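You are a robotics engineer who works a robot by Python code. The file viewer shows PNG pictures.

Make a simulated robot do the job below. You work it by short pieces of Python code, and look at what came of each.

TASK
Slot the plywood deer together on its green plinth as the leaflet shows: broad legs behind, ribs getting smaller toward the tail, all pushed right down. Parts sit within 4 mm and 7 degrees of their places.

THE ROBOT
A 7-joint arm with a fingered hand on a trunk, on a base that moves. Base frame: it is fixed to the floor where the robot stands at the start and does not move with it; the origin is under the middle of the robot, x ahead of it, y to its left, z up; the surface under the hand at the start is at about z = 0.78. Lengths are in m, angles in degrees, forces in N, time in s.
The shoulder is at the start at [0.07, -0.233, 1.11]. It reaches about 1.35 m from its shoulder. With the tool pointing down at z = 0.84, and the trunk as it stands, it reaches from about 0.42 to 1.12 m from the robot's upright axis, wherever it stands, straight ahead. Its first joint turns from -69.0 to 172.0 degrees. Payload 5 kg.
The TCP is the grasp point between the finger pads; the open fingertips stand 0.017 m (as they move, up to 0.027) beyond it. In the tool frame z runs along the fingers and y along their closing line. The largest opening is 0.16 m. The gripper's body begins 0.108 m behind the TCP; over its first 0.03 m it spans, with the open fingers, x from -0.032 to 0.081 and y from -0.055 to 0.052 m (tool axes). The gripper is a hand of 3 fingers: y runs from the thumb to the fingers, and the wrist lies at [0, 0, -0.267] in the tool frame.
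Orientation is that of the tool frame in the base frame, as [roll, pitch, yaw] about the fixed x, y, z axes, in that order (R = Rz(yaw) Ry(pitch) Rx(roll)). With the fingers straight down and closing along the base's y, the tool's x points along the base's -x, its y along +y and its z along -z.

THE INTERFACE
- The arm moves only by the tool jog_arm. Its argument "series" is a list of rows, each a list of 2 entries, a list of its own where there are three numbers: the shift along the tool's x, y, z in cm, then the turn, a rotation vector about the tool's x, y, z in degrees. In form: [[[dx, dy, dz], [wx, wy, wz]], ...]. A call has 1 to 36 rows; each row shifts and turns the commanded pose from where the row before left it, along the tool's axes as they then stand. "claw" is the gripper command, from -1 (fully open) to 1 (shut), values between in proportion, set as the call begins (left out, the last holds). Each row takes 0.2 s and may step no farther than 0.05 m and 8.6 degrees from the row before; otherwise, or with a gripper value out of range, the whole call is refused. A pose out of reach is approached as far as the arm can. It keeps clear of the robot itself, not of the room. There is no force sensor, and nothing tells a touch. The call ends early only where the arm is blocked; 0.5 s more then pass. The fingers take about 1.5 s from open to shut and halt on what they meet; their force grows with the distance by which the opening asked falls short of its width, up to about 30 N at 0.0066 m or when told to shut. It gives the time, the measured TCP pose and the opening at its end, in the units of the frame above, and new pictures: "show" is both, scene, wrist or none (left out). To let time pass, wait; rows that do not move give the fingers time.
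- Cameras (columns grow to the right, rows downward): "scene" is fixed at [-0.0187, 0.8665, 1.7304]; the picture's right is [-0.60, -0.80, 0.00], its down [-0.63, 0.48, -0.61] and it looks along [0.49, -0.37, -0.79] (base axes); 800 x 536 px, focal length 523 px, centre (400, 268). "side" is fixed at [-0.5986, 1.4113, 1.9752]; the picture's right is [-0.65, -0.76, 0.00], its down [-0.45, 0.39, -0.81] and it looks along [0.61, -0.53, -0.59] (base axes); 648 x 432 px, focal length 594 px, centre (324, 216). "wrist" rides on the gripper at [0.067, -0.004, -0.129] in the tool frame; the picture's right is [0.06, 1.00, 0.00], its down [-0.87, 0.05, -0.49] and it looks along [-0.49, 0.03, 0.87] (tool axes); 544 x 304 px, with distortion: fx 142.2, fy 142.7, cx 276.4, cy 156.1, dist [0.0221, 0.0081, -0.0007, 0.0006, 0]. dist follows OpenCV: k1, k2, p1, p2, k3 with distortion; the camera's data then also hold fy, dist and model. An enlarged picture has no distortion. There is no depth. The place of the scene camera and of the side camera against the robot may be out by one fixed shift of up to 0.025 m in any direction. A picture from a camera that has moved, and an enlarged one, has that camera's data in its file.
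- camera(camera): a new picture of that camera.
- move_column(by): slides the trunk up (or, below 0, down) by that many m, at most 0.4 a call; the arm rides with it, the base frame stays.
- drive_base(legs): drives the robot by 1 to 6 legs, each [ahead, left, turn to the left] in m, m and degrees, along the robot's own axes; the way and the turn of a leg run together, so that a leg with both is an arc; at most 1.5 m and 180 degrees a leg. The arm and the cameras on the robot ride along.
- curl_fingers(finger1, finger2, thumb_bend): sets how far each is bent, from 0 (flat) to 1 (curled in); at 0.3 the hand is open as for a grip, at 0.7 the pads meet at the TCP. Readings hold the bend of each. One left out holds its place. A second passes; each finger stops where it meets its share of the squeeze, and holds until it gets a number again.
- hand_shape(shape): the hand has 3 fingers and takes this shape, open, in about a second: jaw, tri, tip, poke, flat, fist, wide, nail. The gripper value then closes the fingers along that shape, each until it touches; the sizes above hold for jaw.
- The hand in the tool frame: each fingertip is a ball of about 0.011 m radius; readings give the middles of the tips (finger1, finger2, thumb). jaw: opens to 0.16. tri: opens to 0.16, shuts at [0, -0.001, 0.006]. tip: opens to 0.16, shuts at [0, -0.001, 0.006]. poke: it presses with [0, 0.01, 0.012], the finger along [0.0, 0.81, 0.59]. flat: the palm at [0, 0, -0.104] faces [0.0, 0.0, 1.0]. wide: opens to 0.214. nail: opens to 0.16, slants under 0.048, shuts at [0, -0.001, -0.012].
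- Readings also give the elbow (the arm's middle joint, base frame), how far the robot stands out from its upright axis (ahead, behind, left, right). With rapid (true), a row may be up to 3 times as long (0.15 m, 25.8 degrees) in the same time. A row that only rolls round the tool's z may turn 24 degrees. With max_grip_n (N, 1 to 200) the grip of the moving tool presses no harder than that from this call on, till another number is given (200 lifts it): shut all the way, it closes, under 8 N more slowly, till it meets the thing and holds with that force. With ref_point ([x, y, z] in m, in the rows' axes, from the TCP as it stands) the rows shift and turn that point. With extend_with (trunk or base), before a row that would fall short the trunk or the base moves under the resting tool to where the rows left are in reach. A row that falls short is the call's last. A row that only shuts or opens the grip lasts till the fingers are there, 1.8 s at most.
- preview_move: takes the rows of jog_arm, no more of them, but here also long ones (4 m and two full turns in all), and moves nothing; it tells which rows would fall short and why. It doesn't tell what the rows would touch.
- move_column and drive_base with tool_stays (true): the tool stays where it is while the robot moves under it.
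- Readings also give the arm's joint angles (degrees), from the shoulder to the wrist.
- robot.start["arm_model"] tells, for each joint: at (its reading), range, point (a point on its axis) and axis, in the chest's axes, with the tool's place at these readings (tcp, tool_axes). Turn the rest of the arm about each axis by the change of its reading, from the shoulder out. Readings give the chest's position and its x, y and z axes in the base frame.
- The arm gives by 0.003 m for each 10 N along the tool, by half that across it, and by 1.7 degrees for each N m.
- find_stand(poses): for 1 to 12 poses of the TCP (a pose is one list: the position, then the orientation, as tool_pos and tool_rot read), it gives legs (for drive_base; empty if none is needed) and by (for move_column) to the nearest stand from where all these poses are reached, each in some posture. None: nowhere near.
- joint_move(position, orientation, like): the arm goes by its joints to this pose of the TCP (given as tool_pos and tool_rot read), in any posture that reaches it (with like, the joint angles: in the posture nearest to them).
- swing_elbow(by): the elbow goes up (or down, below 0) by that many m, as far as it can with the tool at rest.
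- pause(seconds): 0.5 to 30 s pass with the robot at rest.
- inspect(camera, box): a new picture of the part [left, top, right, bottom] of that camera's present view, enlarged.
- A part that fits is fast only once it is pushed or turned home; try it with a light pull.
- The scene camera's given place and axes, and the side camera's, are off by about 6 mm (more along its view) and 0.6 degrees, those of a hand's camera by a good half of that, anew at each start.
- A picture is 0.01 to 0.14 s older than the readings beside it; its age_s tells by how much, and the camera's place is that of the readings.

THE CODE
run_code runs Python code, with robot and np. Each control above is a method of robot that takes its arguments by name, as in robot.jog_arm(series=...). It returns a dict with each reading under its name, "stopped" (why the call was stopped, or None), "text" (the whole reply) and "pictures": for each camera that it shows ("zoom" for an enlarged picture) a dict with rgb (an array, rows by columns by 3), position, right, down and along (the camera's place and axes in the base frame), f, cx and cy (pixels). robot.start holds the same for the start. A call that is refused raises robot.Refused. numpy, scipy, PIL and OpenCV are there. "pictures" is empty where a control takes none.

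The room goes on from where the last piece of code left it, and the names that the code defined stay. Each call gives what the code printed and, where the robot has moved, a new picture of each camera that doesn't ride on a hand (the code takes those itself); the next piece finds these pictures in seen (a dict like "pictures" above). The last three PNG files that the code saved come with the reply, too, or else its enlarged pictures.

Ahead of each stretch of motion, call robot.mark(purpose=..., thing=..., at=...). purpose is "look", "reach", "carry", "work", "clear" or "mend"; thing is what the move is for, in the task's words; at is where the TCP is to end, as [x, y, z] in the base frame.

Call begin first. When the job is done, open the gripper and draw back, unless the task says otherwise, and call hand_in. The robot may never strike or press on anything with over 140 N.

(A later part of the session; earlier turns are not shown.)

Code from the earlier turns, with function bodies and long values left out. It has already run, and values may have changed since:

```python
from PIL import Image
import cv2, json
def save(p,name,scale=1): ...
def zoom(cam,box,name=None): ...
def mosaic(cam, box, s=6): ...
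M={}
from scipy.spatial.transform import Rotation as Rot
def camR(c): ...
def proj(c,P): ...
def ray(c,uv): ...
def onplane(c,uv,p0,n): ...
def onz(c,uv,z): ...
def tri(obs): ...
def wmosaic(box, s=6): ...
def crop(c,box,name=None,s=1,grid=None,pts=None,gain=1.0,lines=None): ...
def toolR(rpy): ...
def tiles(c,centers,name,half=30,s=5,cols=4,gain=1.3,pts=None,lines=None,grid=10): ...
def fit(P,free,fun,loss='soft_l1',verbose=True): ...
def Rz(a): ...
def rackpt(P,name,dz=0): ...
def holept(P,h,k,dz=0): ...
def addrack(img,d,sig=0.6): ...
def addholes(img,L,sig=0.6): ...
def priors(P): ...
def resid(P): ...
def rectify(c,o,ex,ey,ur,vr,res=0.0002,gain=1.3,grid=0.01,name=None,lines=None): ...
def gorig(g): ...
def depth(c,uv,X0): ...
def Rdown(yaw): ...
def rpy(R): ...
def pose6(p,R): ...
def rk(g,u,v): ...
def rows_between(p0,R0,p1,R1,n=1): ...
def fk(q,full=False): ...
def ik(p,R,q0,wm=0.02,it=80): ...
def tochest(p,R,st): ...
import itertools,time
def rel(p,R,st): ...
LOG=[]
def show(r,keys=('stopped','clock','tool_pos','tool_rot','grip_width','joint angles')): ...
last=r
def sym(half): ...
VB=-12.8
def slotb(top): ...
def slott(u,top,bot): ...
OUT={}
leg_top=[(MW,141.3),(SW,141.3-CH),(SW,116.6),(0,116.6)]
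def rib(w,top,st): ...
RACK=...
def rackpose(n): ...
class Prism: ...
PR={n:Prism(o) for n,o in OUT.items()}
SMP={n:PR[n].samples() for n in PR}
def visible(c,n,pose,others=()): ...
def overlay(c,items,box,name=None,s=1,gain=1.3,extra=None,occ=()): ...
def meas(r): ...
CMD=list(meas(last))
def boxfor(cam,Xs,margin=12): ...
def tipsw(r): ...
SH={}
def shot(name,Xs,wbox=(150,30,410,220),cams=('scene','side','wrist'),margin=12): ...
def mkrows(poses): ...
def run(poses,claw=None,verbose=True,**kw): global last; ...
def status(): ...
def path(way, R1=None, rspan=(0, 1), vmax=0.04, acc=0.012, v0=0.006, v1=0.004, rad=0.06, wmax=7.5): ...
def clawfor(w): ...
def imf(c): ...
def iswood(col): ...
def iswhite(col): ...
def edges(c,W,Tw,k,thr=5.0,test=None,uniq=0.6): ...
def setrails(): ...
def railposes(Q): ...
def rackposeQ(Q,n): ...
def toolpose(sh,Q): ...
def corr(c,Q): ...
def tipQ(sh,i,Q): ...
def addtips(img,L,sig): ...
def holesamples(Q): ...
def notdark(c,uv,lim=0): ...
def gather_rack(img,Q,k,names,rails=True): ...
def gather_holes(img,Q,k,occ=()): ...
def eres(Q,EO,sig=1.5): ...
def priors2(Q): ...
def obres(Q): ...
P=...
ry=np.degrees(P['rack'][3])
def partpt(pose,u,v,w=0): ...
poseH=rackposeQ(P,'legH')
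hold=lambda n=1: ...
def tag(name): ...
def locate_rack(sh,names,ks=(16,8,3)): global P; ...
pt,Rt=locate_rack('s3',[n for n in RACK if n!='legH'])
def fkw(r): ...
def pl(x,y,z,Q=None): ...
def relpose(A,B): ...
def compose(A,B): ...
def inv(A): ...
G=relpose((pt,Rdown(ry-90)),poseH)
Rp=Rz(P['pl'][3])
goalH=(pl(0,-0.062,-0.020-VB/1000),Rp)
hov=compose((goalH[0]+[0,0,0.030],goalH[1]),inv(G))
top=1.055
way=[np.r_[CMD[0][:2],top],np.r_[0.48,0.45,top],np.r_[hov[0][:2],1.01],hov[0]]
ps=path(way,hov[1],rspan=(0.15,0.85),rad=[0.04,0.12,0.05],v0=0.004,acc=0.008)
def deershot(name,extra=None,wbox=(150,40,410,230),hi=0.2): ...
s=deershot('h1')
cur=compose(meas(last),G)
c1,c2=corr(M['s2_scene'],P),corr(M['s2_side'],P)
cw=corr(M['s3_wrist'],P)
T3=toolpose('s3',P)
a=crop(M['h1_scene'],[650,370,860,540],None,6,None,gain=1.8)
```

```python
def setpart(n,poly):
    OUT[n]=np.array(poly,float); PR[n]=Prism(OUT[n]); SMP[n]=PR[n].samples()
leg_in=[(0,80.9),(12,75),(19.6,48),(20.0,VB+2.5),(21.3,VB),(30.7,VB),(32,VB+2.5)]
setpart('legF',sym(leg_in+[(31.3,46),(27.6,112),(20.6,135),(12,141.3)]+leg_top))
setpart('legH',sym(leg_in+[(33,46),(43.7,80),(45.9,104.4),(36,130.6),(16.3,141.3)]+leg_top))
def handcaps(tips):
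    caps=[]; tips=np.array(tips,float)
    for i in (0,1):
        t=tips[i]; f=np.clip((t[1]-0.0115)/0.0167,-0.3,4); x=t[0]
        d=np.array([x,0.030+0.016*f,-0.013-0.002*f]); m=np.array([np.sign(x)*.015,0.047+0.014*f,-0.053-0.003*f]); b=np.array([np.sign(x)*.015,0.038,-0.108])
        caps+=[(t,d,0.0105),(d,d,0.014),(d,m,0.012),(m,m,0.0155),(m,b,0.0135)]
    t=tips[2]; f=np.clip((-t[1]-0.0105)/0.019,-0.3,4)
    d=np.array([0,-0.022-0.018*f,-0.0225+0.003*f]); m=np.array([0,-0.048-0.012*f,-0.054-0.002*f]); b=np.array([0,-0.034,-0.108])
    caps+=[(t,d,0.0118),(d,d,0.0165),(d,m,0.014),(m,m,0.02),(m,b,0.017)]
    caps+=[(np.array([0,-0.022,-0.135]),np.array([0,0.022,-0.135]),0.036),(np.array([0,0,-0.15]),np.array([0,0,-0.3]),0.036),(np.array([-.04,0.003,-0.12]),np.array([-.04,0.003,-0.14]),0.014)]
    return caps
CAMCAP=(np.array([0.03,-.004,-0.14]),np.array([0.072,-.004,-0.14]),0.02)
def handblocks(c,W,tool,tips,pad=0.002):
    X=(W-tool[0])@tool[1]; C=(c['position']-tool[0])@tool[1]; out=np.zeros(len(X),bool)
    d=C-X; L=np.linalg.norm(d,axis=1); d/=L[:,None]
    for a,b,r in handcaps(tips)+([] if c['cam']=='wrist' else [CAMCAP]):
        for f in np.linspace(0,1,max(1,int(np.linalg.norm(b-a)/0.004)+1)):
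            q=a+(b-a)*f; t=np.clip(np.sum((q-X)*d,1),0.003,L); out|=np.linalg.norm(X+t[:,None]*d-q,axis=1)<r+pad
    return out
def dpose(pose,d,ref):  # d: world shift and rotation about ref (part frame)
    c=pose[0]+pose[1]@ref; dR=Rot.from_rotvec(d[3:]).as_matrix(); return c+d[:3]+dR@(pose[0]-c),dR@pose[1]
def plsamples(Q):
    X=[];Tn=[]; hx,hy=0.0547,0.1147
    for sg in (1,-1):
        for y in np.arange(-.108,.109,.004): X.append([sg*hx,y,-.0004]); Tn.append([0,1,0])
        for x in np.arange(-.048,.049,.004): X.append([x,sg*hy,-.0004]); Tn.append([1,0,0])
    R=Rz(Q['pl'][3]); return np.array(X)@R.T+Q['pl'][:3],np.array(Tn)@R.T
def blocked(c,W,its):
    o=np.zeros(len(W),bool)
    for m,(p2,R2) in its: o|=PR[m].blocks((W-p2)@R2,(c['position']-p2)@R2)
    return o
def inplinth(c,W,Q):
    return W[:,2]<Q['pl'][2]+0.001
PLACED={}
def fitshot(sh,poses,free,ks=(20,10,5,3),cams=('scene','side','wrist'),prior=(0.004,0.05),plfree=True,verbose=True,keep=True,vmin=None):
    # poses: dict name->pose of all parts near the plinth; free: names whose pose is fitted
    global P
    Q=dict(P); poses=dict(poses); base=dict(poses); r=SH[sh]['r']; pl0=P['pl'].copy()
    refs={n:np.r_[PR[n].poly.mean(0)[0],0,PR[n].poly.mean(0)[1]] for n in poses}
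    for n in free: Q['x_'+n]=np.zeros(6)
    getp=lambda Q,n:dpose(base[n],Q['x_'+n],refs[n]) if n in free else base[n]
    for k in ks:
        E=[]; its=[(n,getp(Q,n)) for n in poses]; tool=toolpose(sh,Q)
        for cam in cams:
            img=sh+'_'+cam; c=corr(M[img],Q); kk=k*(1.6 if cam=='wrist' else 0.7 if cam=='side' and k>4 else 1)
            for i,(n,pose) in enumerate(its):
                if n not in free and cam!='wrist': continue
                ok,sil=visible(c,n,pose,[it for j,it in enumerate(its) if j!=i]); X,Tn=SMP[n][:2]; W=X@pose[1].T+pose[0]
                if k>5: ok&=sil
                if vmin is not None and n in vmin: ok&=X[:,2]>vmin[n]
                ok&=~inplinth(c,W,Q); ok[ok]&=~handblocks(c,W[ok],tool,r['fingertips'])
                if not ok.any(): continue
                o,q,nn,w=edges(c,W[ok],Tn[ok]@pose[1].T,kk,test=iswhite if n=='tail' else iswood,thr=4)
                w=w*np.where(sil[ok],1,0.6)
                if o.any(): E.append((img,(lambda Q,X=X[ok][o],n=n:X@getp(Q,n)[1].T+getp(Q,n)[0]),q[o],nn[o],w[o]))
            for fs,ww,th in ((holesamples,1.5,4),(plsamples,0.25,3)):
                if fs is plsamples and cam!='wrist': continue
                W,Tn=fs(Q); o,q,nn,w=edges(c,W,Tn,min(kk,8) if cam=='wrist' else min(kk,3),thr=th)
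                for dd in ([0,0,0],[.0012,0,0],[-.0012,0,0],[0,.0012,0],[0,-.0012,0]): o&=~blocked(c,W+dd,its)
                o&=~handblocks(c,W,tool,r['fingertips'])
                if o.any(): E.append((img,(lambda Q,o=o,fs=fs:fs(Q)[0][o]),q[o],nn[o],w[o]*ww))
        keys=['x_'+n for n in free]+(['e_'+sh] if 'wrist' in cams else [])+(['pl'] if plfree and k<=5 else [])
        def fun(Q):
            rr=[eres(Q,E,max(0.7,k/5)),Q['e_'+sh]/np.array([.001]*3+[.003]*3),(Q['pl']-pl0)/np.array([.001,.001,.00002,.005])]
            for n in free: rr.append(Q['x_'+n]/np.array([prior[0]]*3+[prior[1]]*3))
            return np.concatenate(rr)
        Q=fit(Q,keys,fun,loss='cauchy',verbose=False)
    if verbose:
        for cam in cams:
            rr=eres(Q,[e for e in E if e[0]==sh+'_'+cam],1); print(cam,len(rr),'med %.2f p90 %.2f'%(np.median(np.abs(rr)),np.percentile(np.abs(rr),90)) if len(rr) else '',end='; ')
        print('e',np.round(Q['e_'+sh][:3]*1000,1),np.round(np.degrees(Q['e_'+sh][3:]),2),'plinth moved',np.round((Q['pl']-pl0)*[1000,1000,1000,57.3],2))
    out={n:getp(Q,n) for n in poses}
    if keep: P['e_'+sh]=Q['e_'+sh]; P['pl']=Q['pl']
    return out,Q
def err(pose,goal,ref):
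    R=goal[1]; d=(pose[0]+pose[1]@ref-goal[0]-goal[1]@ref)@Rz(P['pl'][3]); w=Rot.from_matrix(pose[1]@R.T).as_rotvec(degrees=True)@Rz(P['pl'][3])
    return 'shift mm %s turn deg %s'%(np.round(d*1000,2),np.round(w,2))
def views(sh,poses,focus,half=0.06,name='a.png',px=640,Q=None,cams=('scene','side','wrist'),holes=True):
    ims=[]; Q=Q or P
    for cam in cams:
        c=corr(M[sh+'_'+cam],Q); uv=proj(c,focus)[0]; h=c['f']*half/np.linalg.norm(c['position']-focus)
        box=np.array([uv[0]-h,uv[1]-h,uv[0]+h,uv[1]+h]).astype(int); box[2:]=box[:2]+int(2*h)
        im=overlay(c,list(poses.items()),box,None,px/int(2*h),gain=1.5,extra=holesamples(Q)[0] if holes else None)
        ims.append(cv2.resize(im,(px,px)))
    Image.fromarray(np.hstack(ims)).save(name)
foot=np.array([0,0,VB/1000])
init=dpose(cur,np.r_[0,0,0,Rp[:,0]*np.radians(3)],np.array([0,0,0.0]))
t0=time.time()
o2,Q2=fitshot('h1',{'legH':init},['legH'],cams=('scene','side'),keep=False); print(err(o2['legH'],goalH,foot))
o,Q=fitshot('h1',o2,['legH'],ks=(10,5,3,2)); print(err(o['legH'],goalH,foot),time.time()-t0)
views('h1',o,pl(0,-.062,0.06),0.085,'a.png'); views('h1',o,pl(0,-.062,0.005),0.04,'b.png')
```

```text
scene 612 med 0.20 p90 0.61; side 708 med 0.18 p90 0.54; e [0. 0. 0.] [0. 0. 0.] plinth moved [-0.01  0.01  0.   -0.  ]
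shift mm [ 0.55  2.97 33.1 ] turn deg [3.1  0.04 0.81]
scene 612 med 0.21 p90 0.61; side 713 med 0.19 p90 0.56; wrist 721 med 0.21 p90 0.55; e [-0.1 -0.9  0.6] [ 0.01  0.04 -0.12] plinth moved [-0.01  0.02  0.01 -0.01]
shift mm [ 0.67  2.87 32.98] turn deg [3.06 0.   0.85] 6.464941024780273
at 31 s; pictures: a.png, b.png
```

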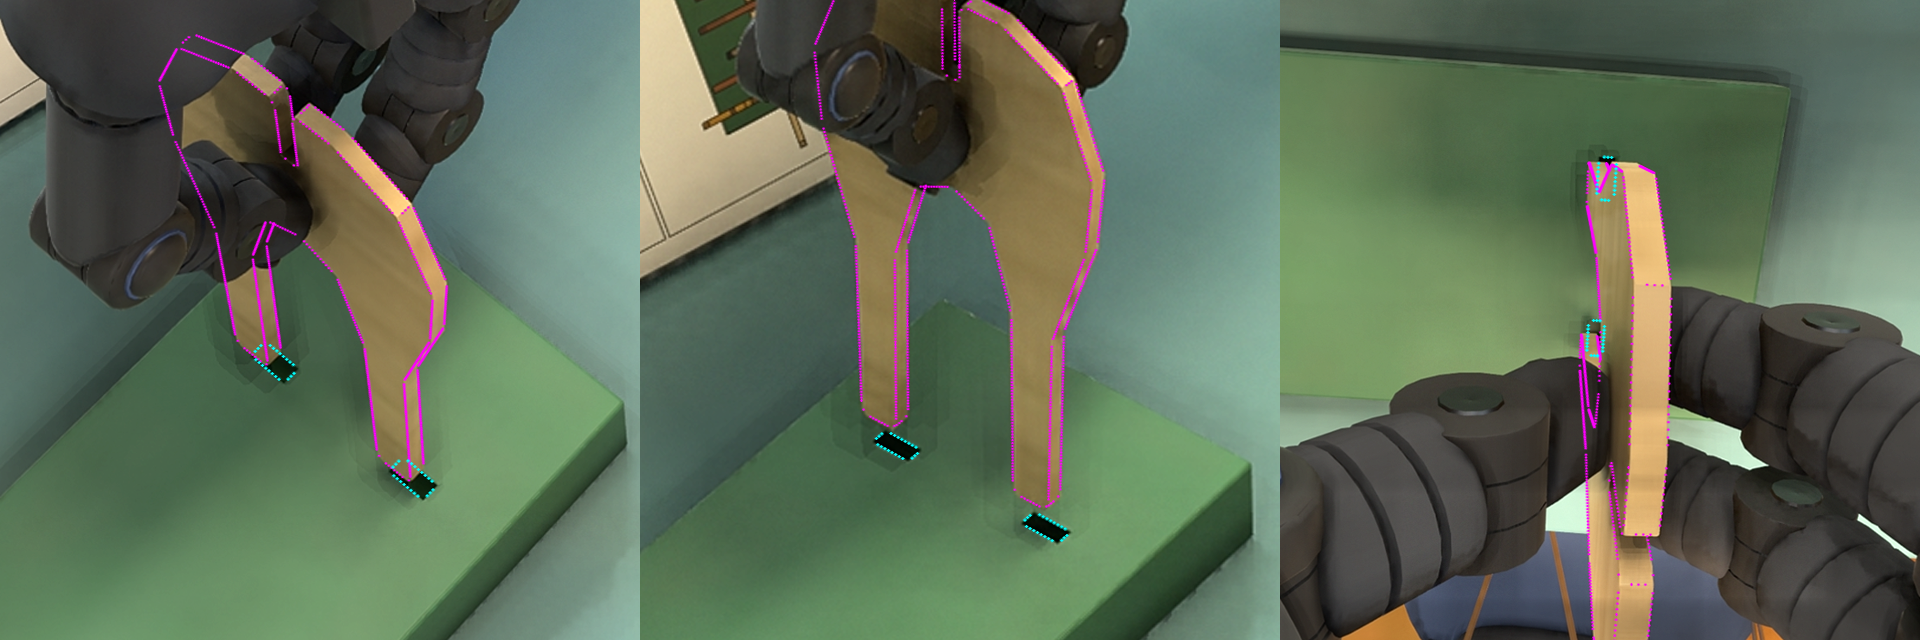

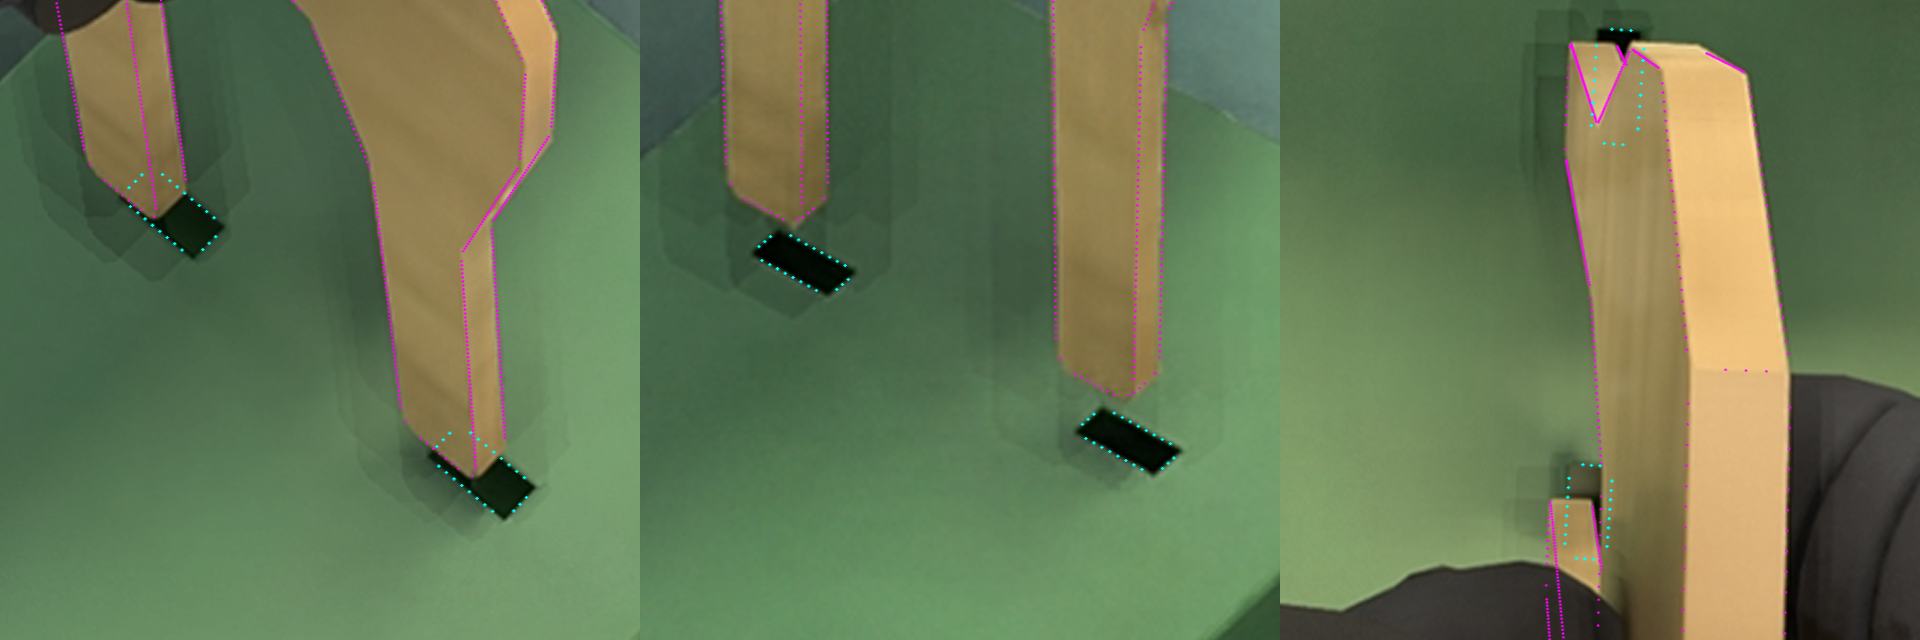

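```python
def correction(cur,goal,tool):
    # new commanded pose that takes the part from cur to goal; tool = true tool pose now
    dR=goal[1]@cur[1].T; pn=goal[0]+dR@(tool[0]-cur[0]); return CMD[0]+(pn-tool[0]),dR@CMD[1]
def up(pose,h): return pose[0]+np.array([0,0,h]),pose[1]
def glide(target,n):
    p0_,R0_=CMD[0].copy(),CMD[1].copy(); rv=Rot.from_matrix(R0_.T@target[1]).as_rotvec()
    return [(p0_+(target[0]-p0_)*f,R0_@Rot.from_rotvec(rv*f).as_matrix()) for f in np.arange(1,n+1)/n]
cur=o['legH']
tg=correction(cur,up(goalH,0.0235),toolpose('h1',P))
run(glide(tg,4))
s=deershot('h2')
o,Q=fitshot('h2',{'legH':up(goalH,0.0235)},['legH'],ks=(12,6,3,2)); print(err(o['legH'],goalH,foot))
print('true-cmd',np.round((toolpose('h2',P)[0]-CMD[0])*1000,1))
views('h2',o,pl(0,-.062,0.005),0.04,'b.png')
```

```text
t 32.1 pos [0.4028 0.716  0.9291] meas-cmd mm [-0.9  0.6  1.2] deg [-0.1  -0.2   0.04] grip 0.0028 q [102.3, 5.7, -116.3, 108.3, -65.9, 3.9, -86.3] z 1.3808
scene 600 med 0.22 p90 0.49; side 726 med 0.18 p90 0.53; wrist 738 med 0.23 p90 0.58; e [-0.  -0.6  0.2] [ 0.06  0.04 -0.03] plinth moved [-0.01  0.02  0.   -0.  ]
shift mm [ 1.23 -1.16 23.09] turn deg [-0.5  -0.12 -0.14]
true-cmd [-0.9  0.1  1.4]
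at 32 s; pictures: scene, side, b.png
```

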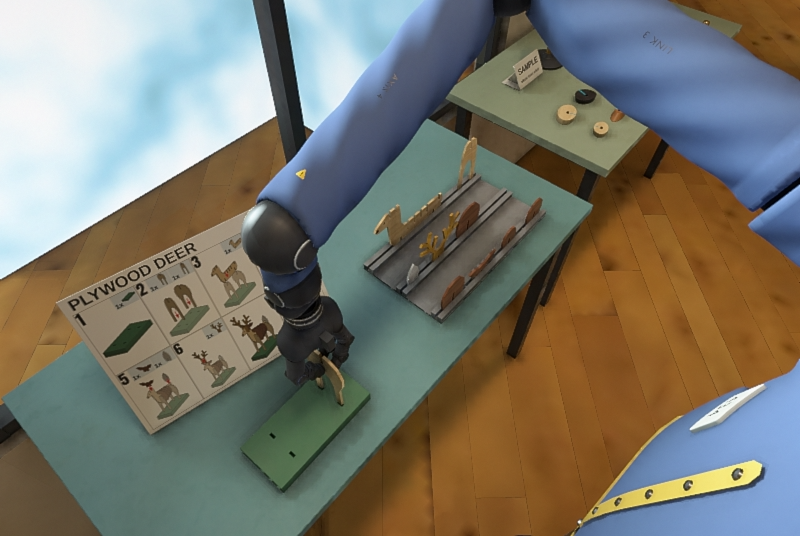

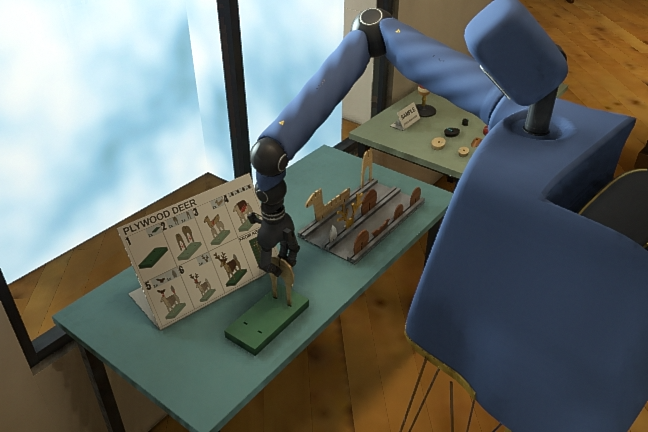

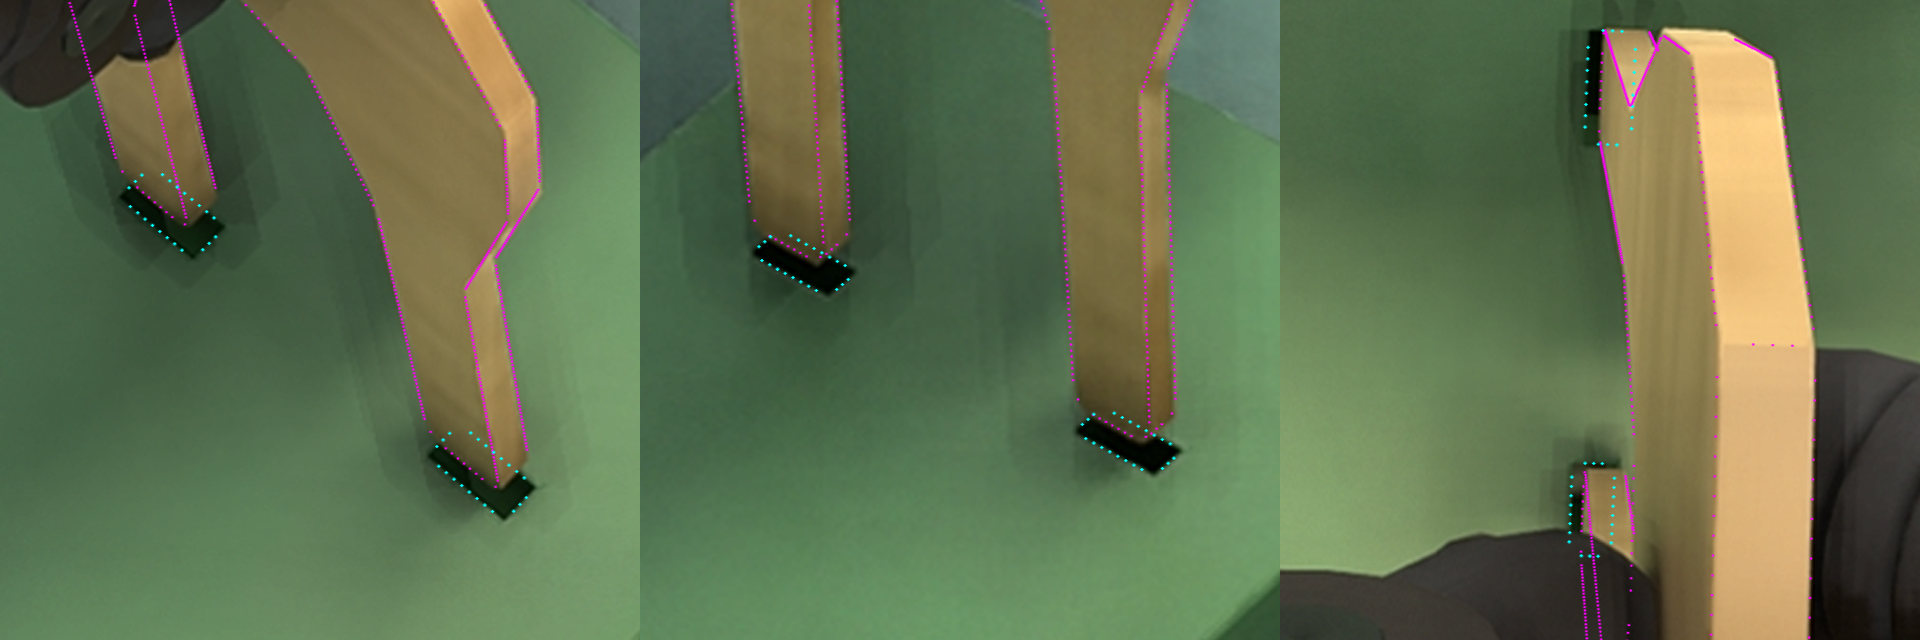

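```python
def shift_to(cur,goal,ref,rot=0.0):
    # correct the position of ref fully and the turn by the share rot
    rv=Rot.from_matrix(goal[1]@cur[1].T).as_rotvec()*rot; R=Rot.from_rotvec(rv).as_matrix()@cur[1]
    return goal[0]+goal[1]@ref-R@ref,R
cur=o['legH']; want=shift_to(cur,up(goalH,0.0212),foot,0.5)
tg=correction(cur,want,toolpose('h2',P))
run(glide(tg,2))
s=deershot('h3')
o,Q=fitshot('h3',{'legH':want},['legH'],ks=(8,4,3,2)); print(err(o['legH'],goalH,foot))
print('true-cmd',np.round((toolpose('h3',P)[0]-CMD[0])*1000,1))
views('h3',o,pl(0,-.062,0.005),0.04,'b.png')
```

```text
t 32.8 pos [0.4012 0.7153 0.9251] meas-cmd mm [-1.3 -0.4 -0.9] deg [-0.02  0.16 -0.03] grip 0.0028 q [102.0, 5.9, -116.3, 108.4, -65.6, 3.8, -86.6] z 1.3808
scene 571 med 0.23 p90 0.52; side 735 med 0.18 p90 0.51; wrist 699 med 0.23 p90 0.56; e [ 0.6 -0.4  0.2] [-0.21 -0.37 -0.02] plinth moved [0.02 0.02 0.   0.01]
shift mm [-1.02 -0.59 20.41] turn deg [-0.31 -0.02 -0.07]
true-cmd [-0.6 -0.8 -0.7]
at 33 s; pictures: scene, side, b.png
```

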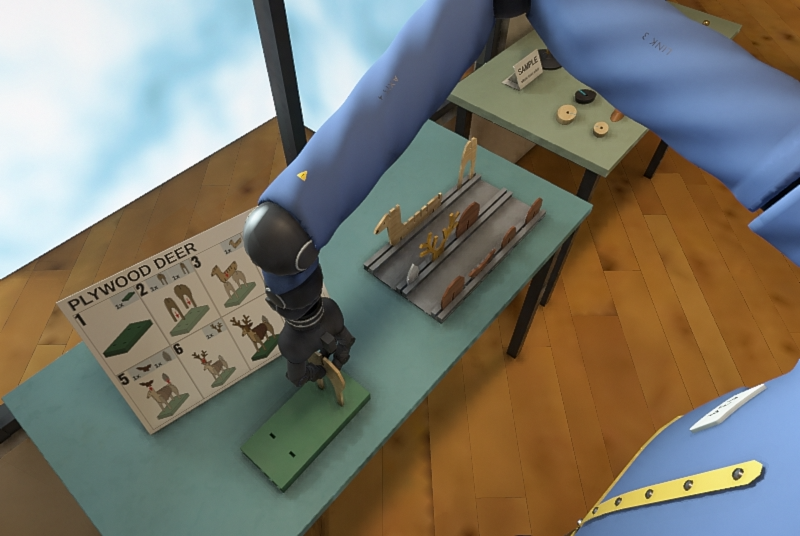

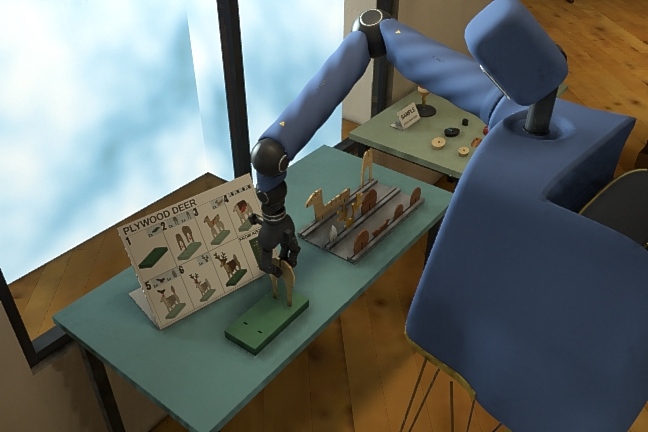

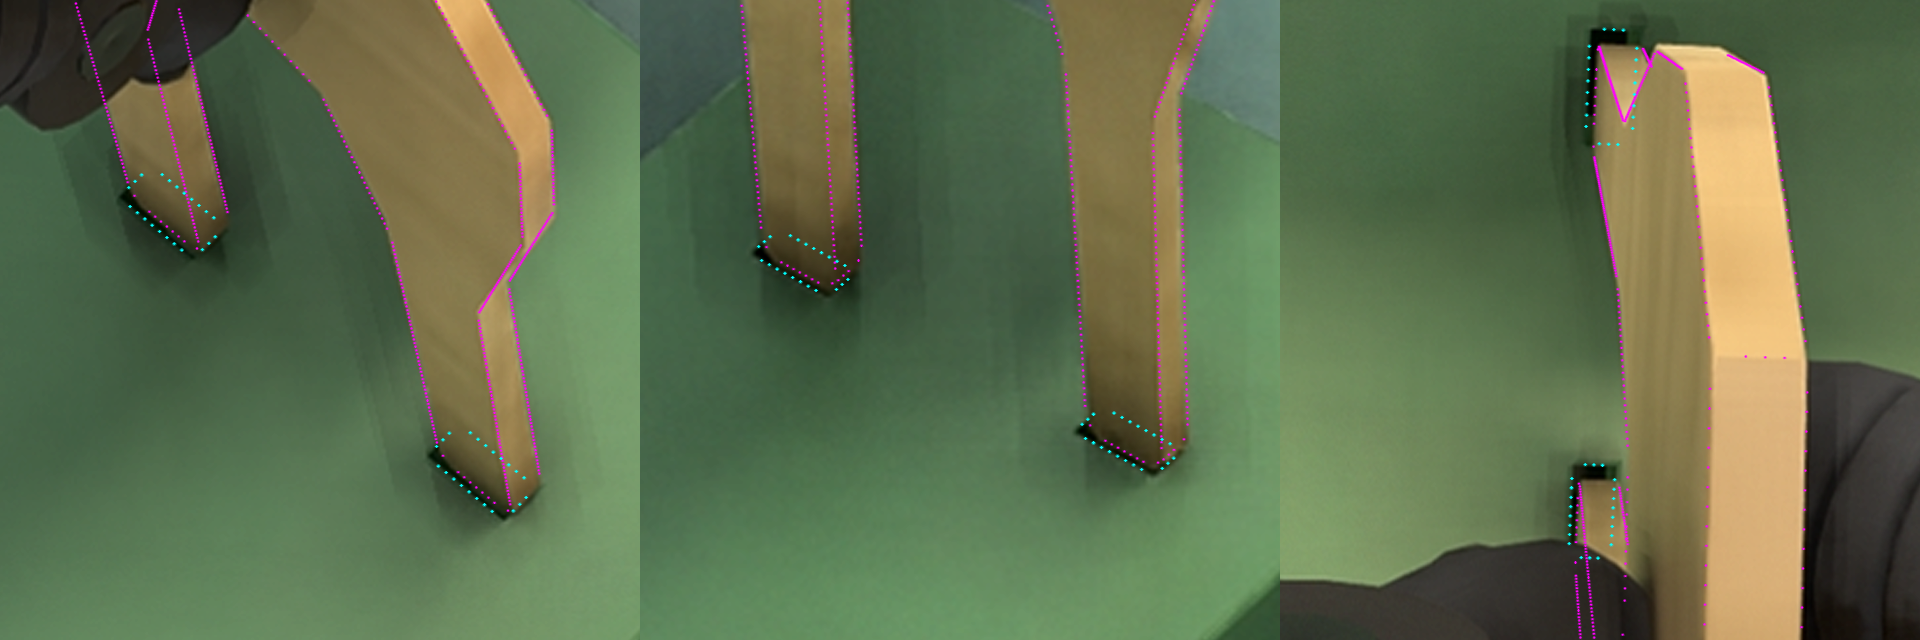

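```python
def nudge(d,n=1,**kw):
    return run(glide((CMD[0]+Rz(P['pl'][3])@np.array(d)/1000,CMD[1]),n),**kw)
def moved(pose,d): return pose[0]+Rz(P['pl'][3])@np.array(d)/1000,pose[1]
d=[0.7,0.6,0]; nudge(d)
s=deershot('h4')
o,Q=fitshot('h4',{'legH':moved(o['legH'],d)},['legH'],ks=(6,3,2)); print(err(o['legH'],goalH,foot))
views('h4',o,pl(0,-.062,0.005),0.04,'b.png')
```

```text
t 33.3 pos [0.4025 0.7157 0.9257] meas-cmd mm [-0.5 -0.8 -0.3] deg [-0.02  0.16 -0.03] grip 0.0028 q [102.0, 5.9, -116.3, 108.2, -65.6, 3.9, -86.7] z 1.3808
scene 589 med 0.20 p90 0.50; side 672 med 0.17 p90 0.51; wrist 698 med 0.23 p90 0.53; e [-0.1 -1.2  1.1] [ 0.   -0.09 -0.06] plinth moved [-0.02 -0.04 -0.   -0.01]
shift mm [-0.88 -0.07 20.17] turn deg [-0.08  0.17 -0.04]
at 33 s; pictures: scene, side, b.png
```

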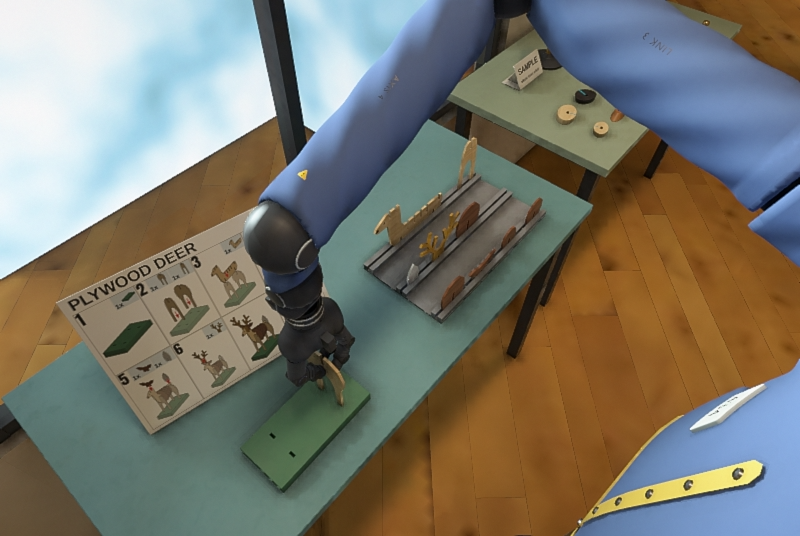

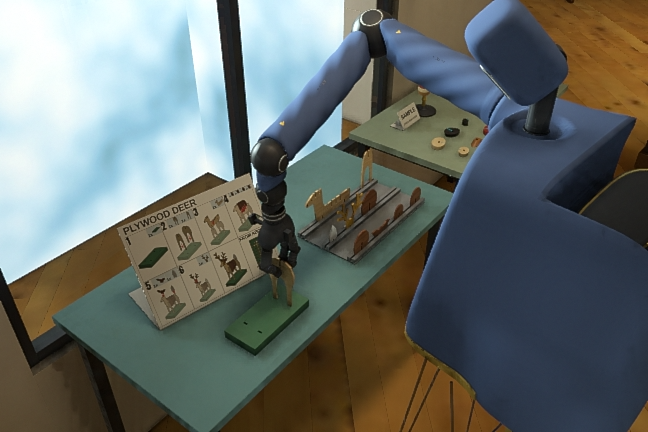

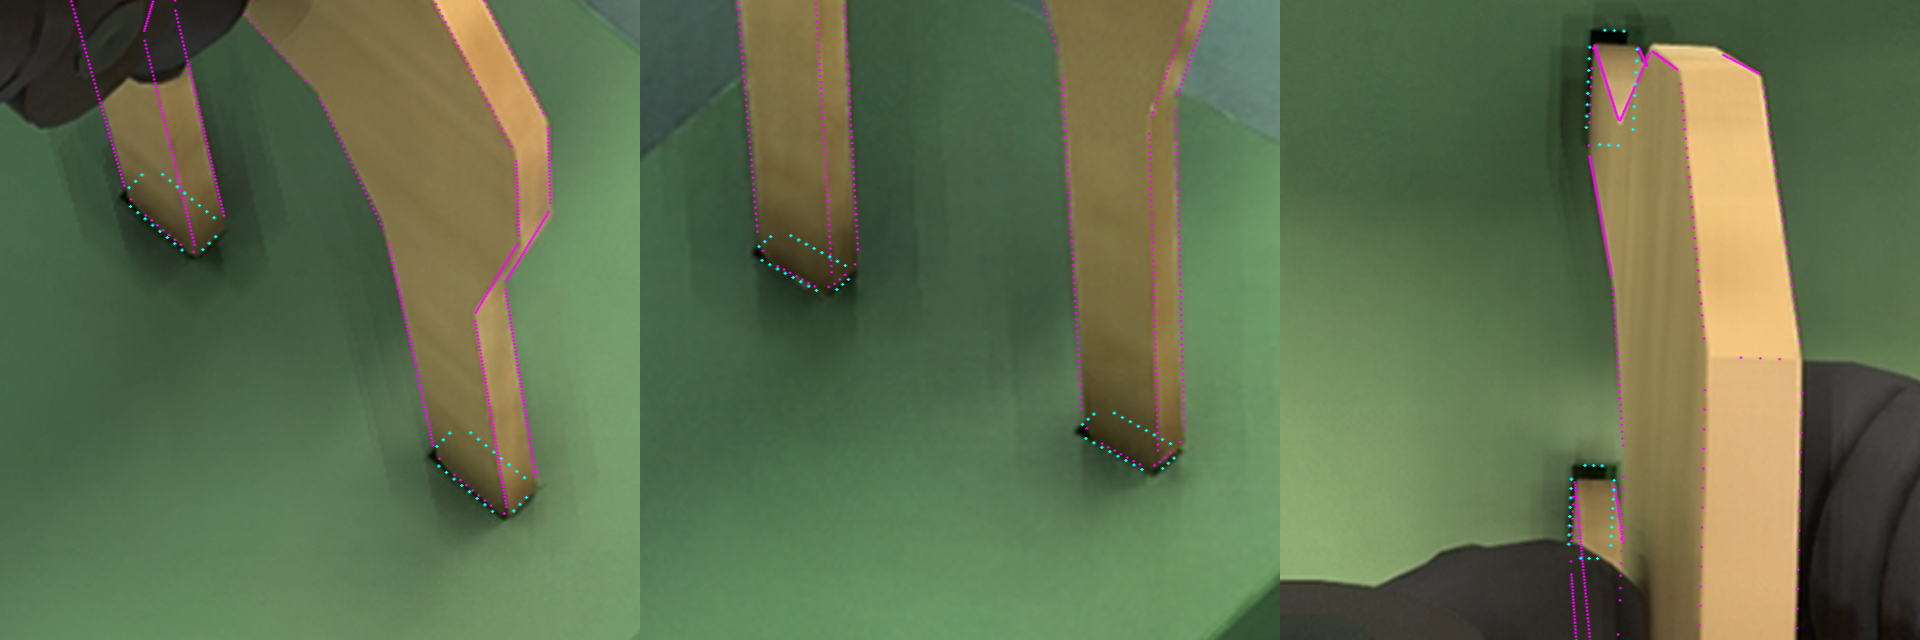

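```python
d=[0.5,0,-5]; nudge(d,3)
s=deershot('h5')
o,Q=fitshot('h5',{'legH':moved(o['legH'],[0.7,0,-4])},['legH'],ks=(10,6,3,2)); print(err(o['legH'],goalH,foot))
views('h5',o,pl(0,-.062,0.05),0.08,'b.png')
```

```text
t 34.2 pos [0.4021 0.7159 0.9213] meas-cmd mm [-1.4 -0.7  0.3] deg [-0.02  0.16 -0.03] grip 0.0028 q [101.6, 5.8, -116.5, 108.0, -65.4, 3.6, -86.7] z 1.3808
scene 568 med 0.19 p90 0.52; side 649 med 0.16 p90 0.56; wrist 684 med 0.23 p90 0.53; e [ 0.9 -2.2  2.5] [ 0.   -0.04  0.05] plinth moved [0.02 0.01 0.   0.01]
shift mm [-0.32  0.16 16.07] turn deg [-0.07  0.06  0.  ]
at 34 s; pictures: scene, side, b.png
```

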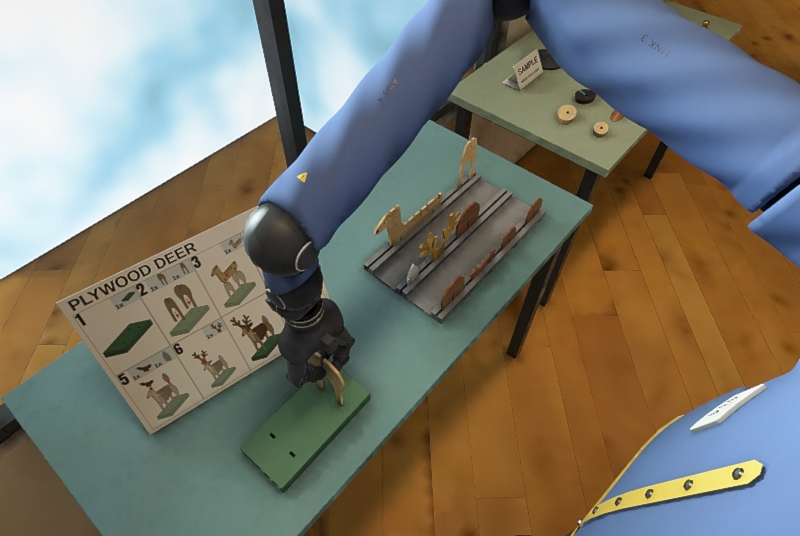

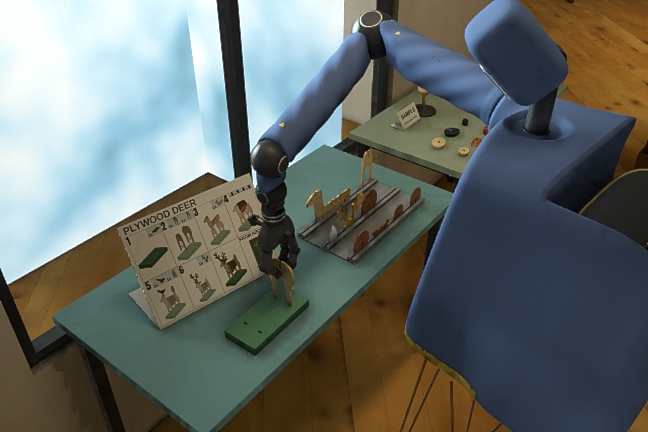

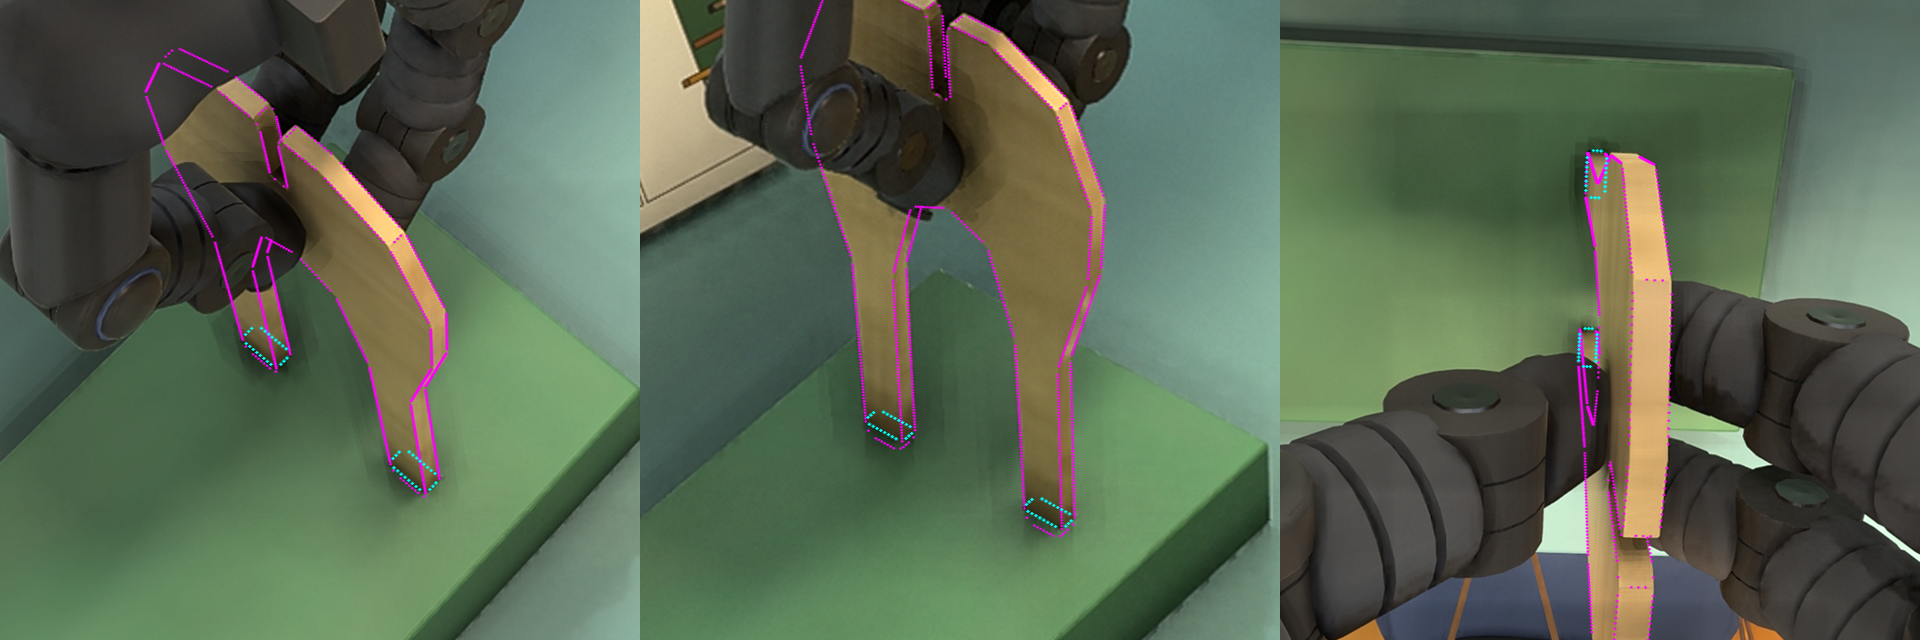

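```python
robot.mark(purpose='work',thing='broad legs: push right down',at=list(map(float,CMD[0]-[0,0,0.016])))
d=[0,0,-19]; nudge(d,6)
s=deershot('h6')
o,Q=fitshot('h6',{'legH':up(goalH,0.002)},['legH'],ks=(14,8,4,2)); print(err(o['legH'],goalH,foot))
print(last['fingertips'])
for sh in ('h5','h6'): print(sh,toolpose(sh,P)[0])
views('h6',o,pl(0,-.062,0.05),0.08,'b.png')
```

```text
t 35.6 pos [0.4015 0.7165 0.9052] meas-cmd mm [-2.  -0.1  3.2] deg [-0.    0.06 -0.13] grip 0.0036 q [100.4, 5.4, -117.2, 107.2, -65.0, 2.6, -87.1] z 1.3797
scene 447 med 0.17 p90 0.45; side 580 med 0.15 p90 0.55; wrist 582 med 0.24 p90 0.52; e [0.7 0.4 1.8] [-0.02 -0.15 -0.05] plinth moved [-0.01 -0.01  0.    0.  ]
shift mm [-0.19  0.05  0.73] turn deg [-0.77 -0.06  0.03]
[[0.0152, 0.0124, 0.0056], [-0.0146, 0.012, 0.0048], [-0.0002, -0.0097, 0.0041]]
h5 [0.403  0.7137 0.9238]
h6 [0.4022 0.7169 0.907 ]
at 36 s; pictures: scene, side, b.png
```

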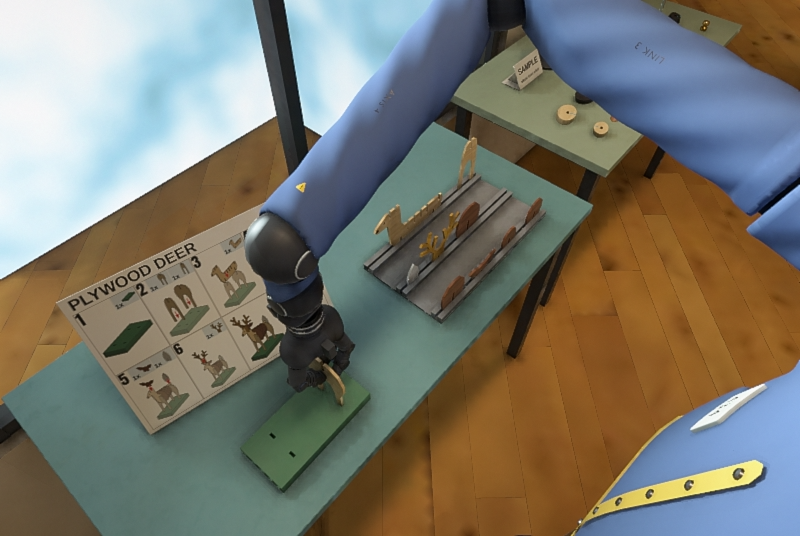

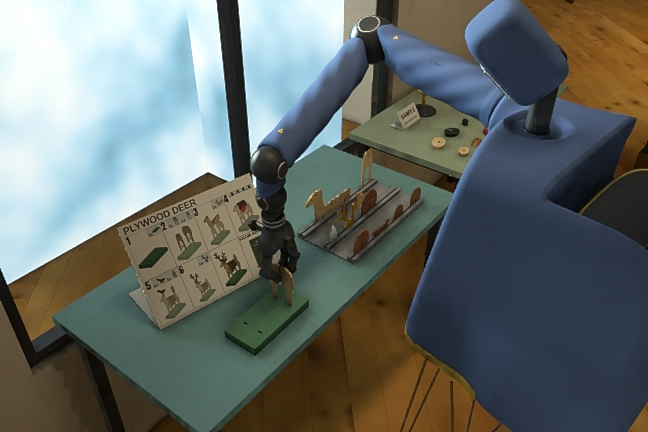

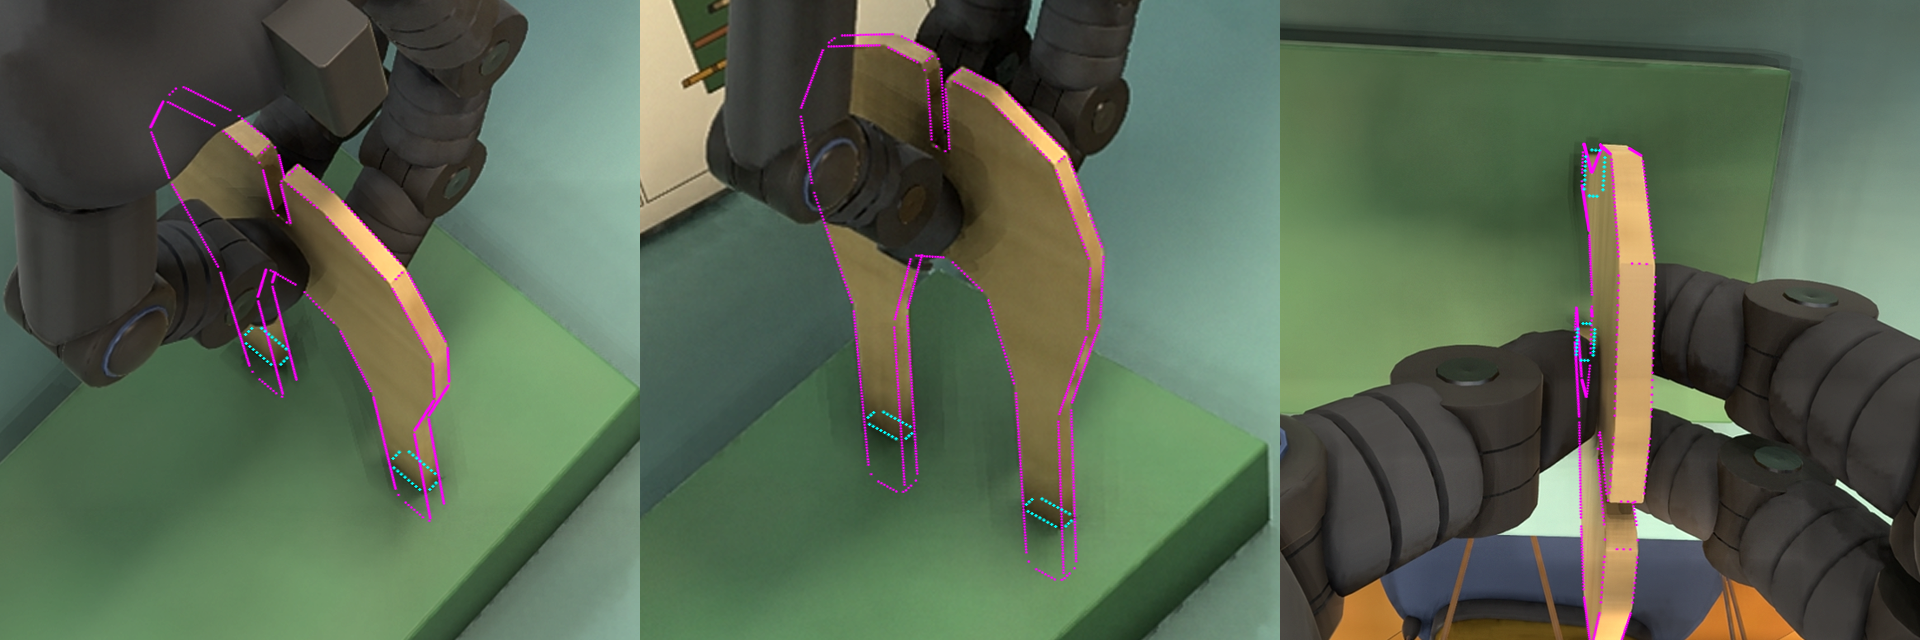

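```python
d=[0,-1.5,-3]; nudge(d,3)
s=deershot('h7')
o,Q=fitshot('h7',{'legH':up(goalH,0.0005)},['legH'],ks=(8,4,2)); print(err(o['legH'],goalH,foot))
print(last['fingertips'],toolpose('h7',P)[0])
views('h7',o,pl(0,-.062,0.05),0.08,'b.png')
```

```text
t 36.5 pos [0.4017 0.7155 0.9048] meas-cmd mm [-2.1  0.4  5.8] deg [-0.    0.06 -0.03] grip 0.0044 q [100.9, 5.4, -117.7, 107.3, -64.4, 2.9, -87.2] z 1.3777
scene 450 med 0.19 p90 0.50; side 590 med 0.16 p90 0.56; wrist 575 med 0.26 p90 0.55; e [ 0.3 -1.   1.1] [-0.02 -0.18 -0.05] plinth moved [-0.01  0.    0.01 -0.01]
shift mm [-0.    0.04  0.76] turn deg [-0.03 -0.06 -0.01]
[[0.0152, 0.0124, 0.0056], [-0.0146, 0.012, 0.0048], [0.0001, -0.0084, 0.003]] [0.402  0.7145 0.9059]
at 37 s; pictures: scene, side, b.png
```

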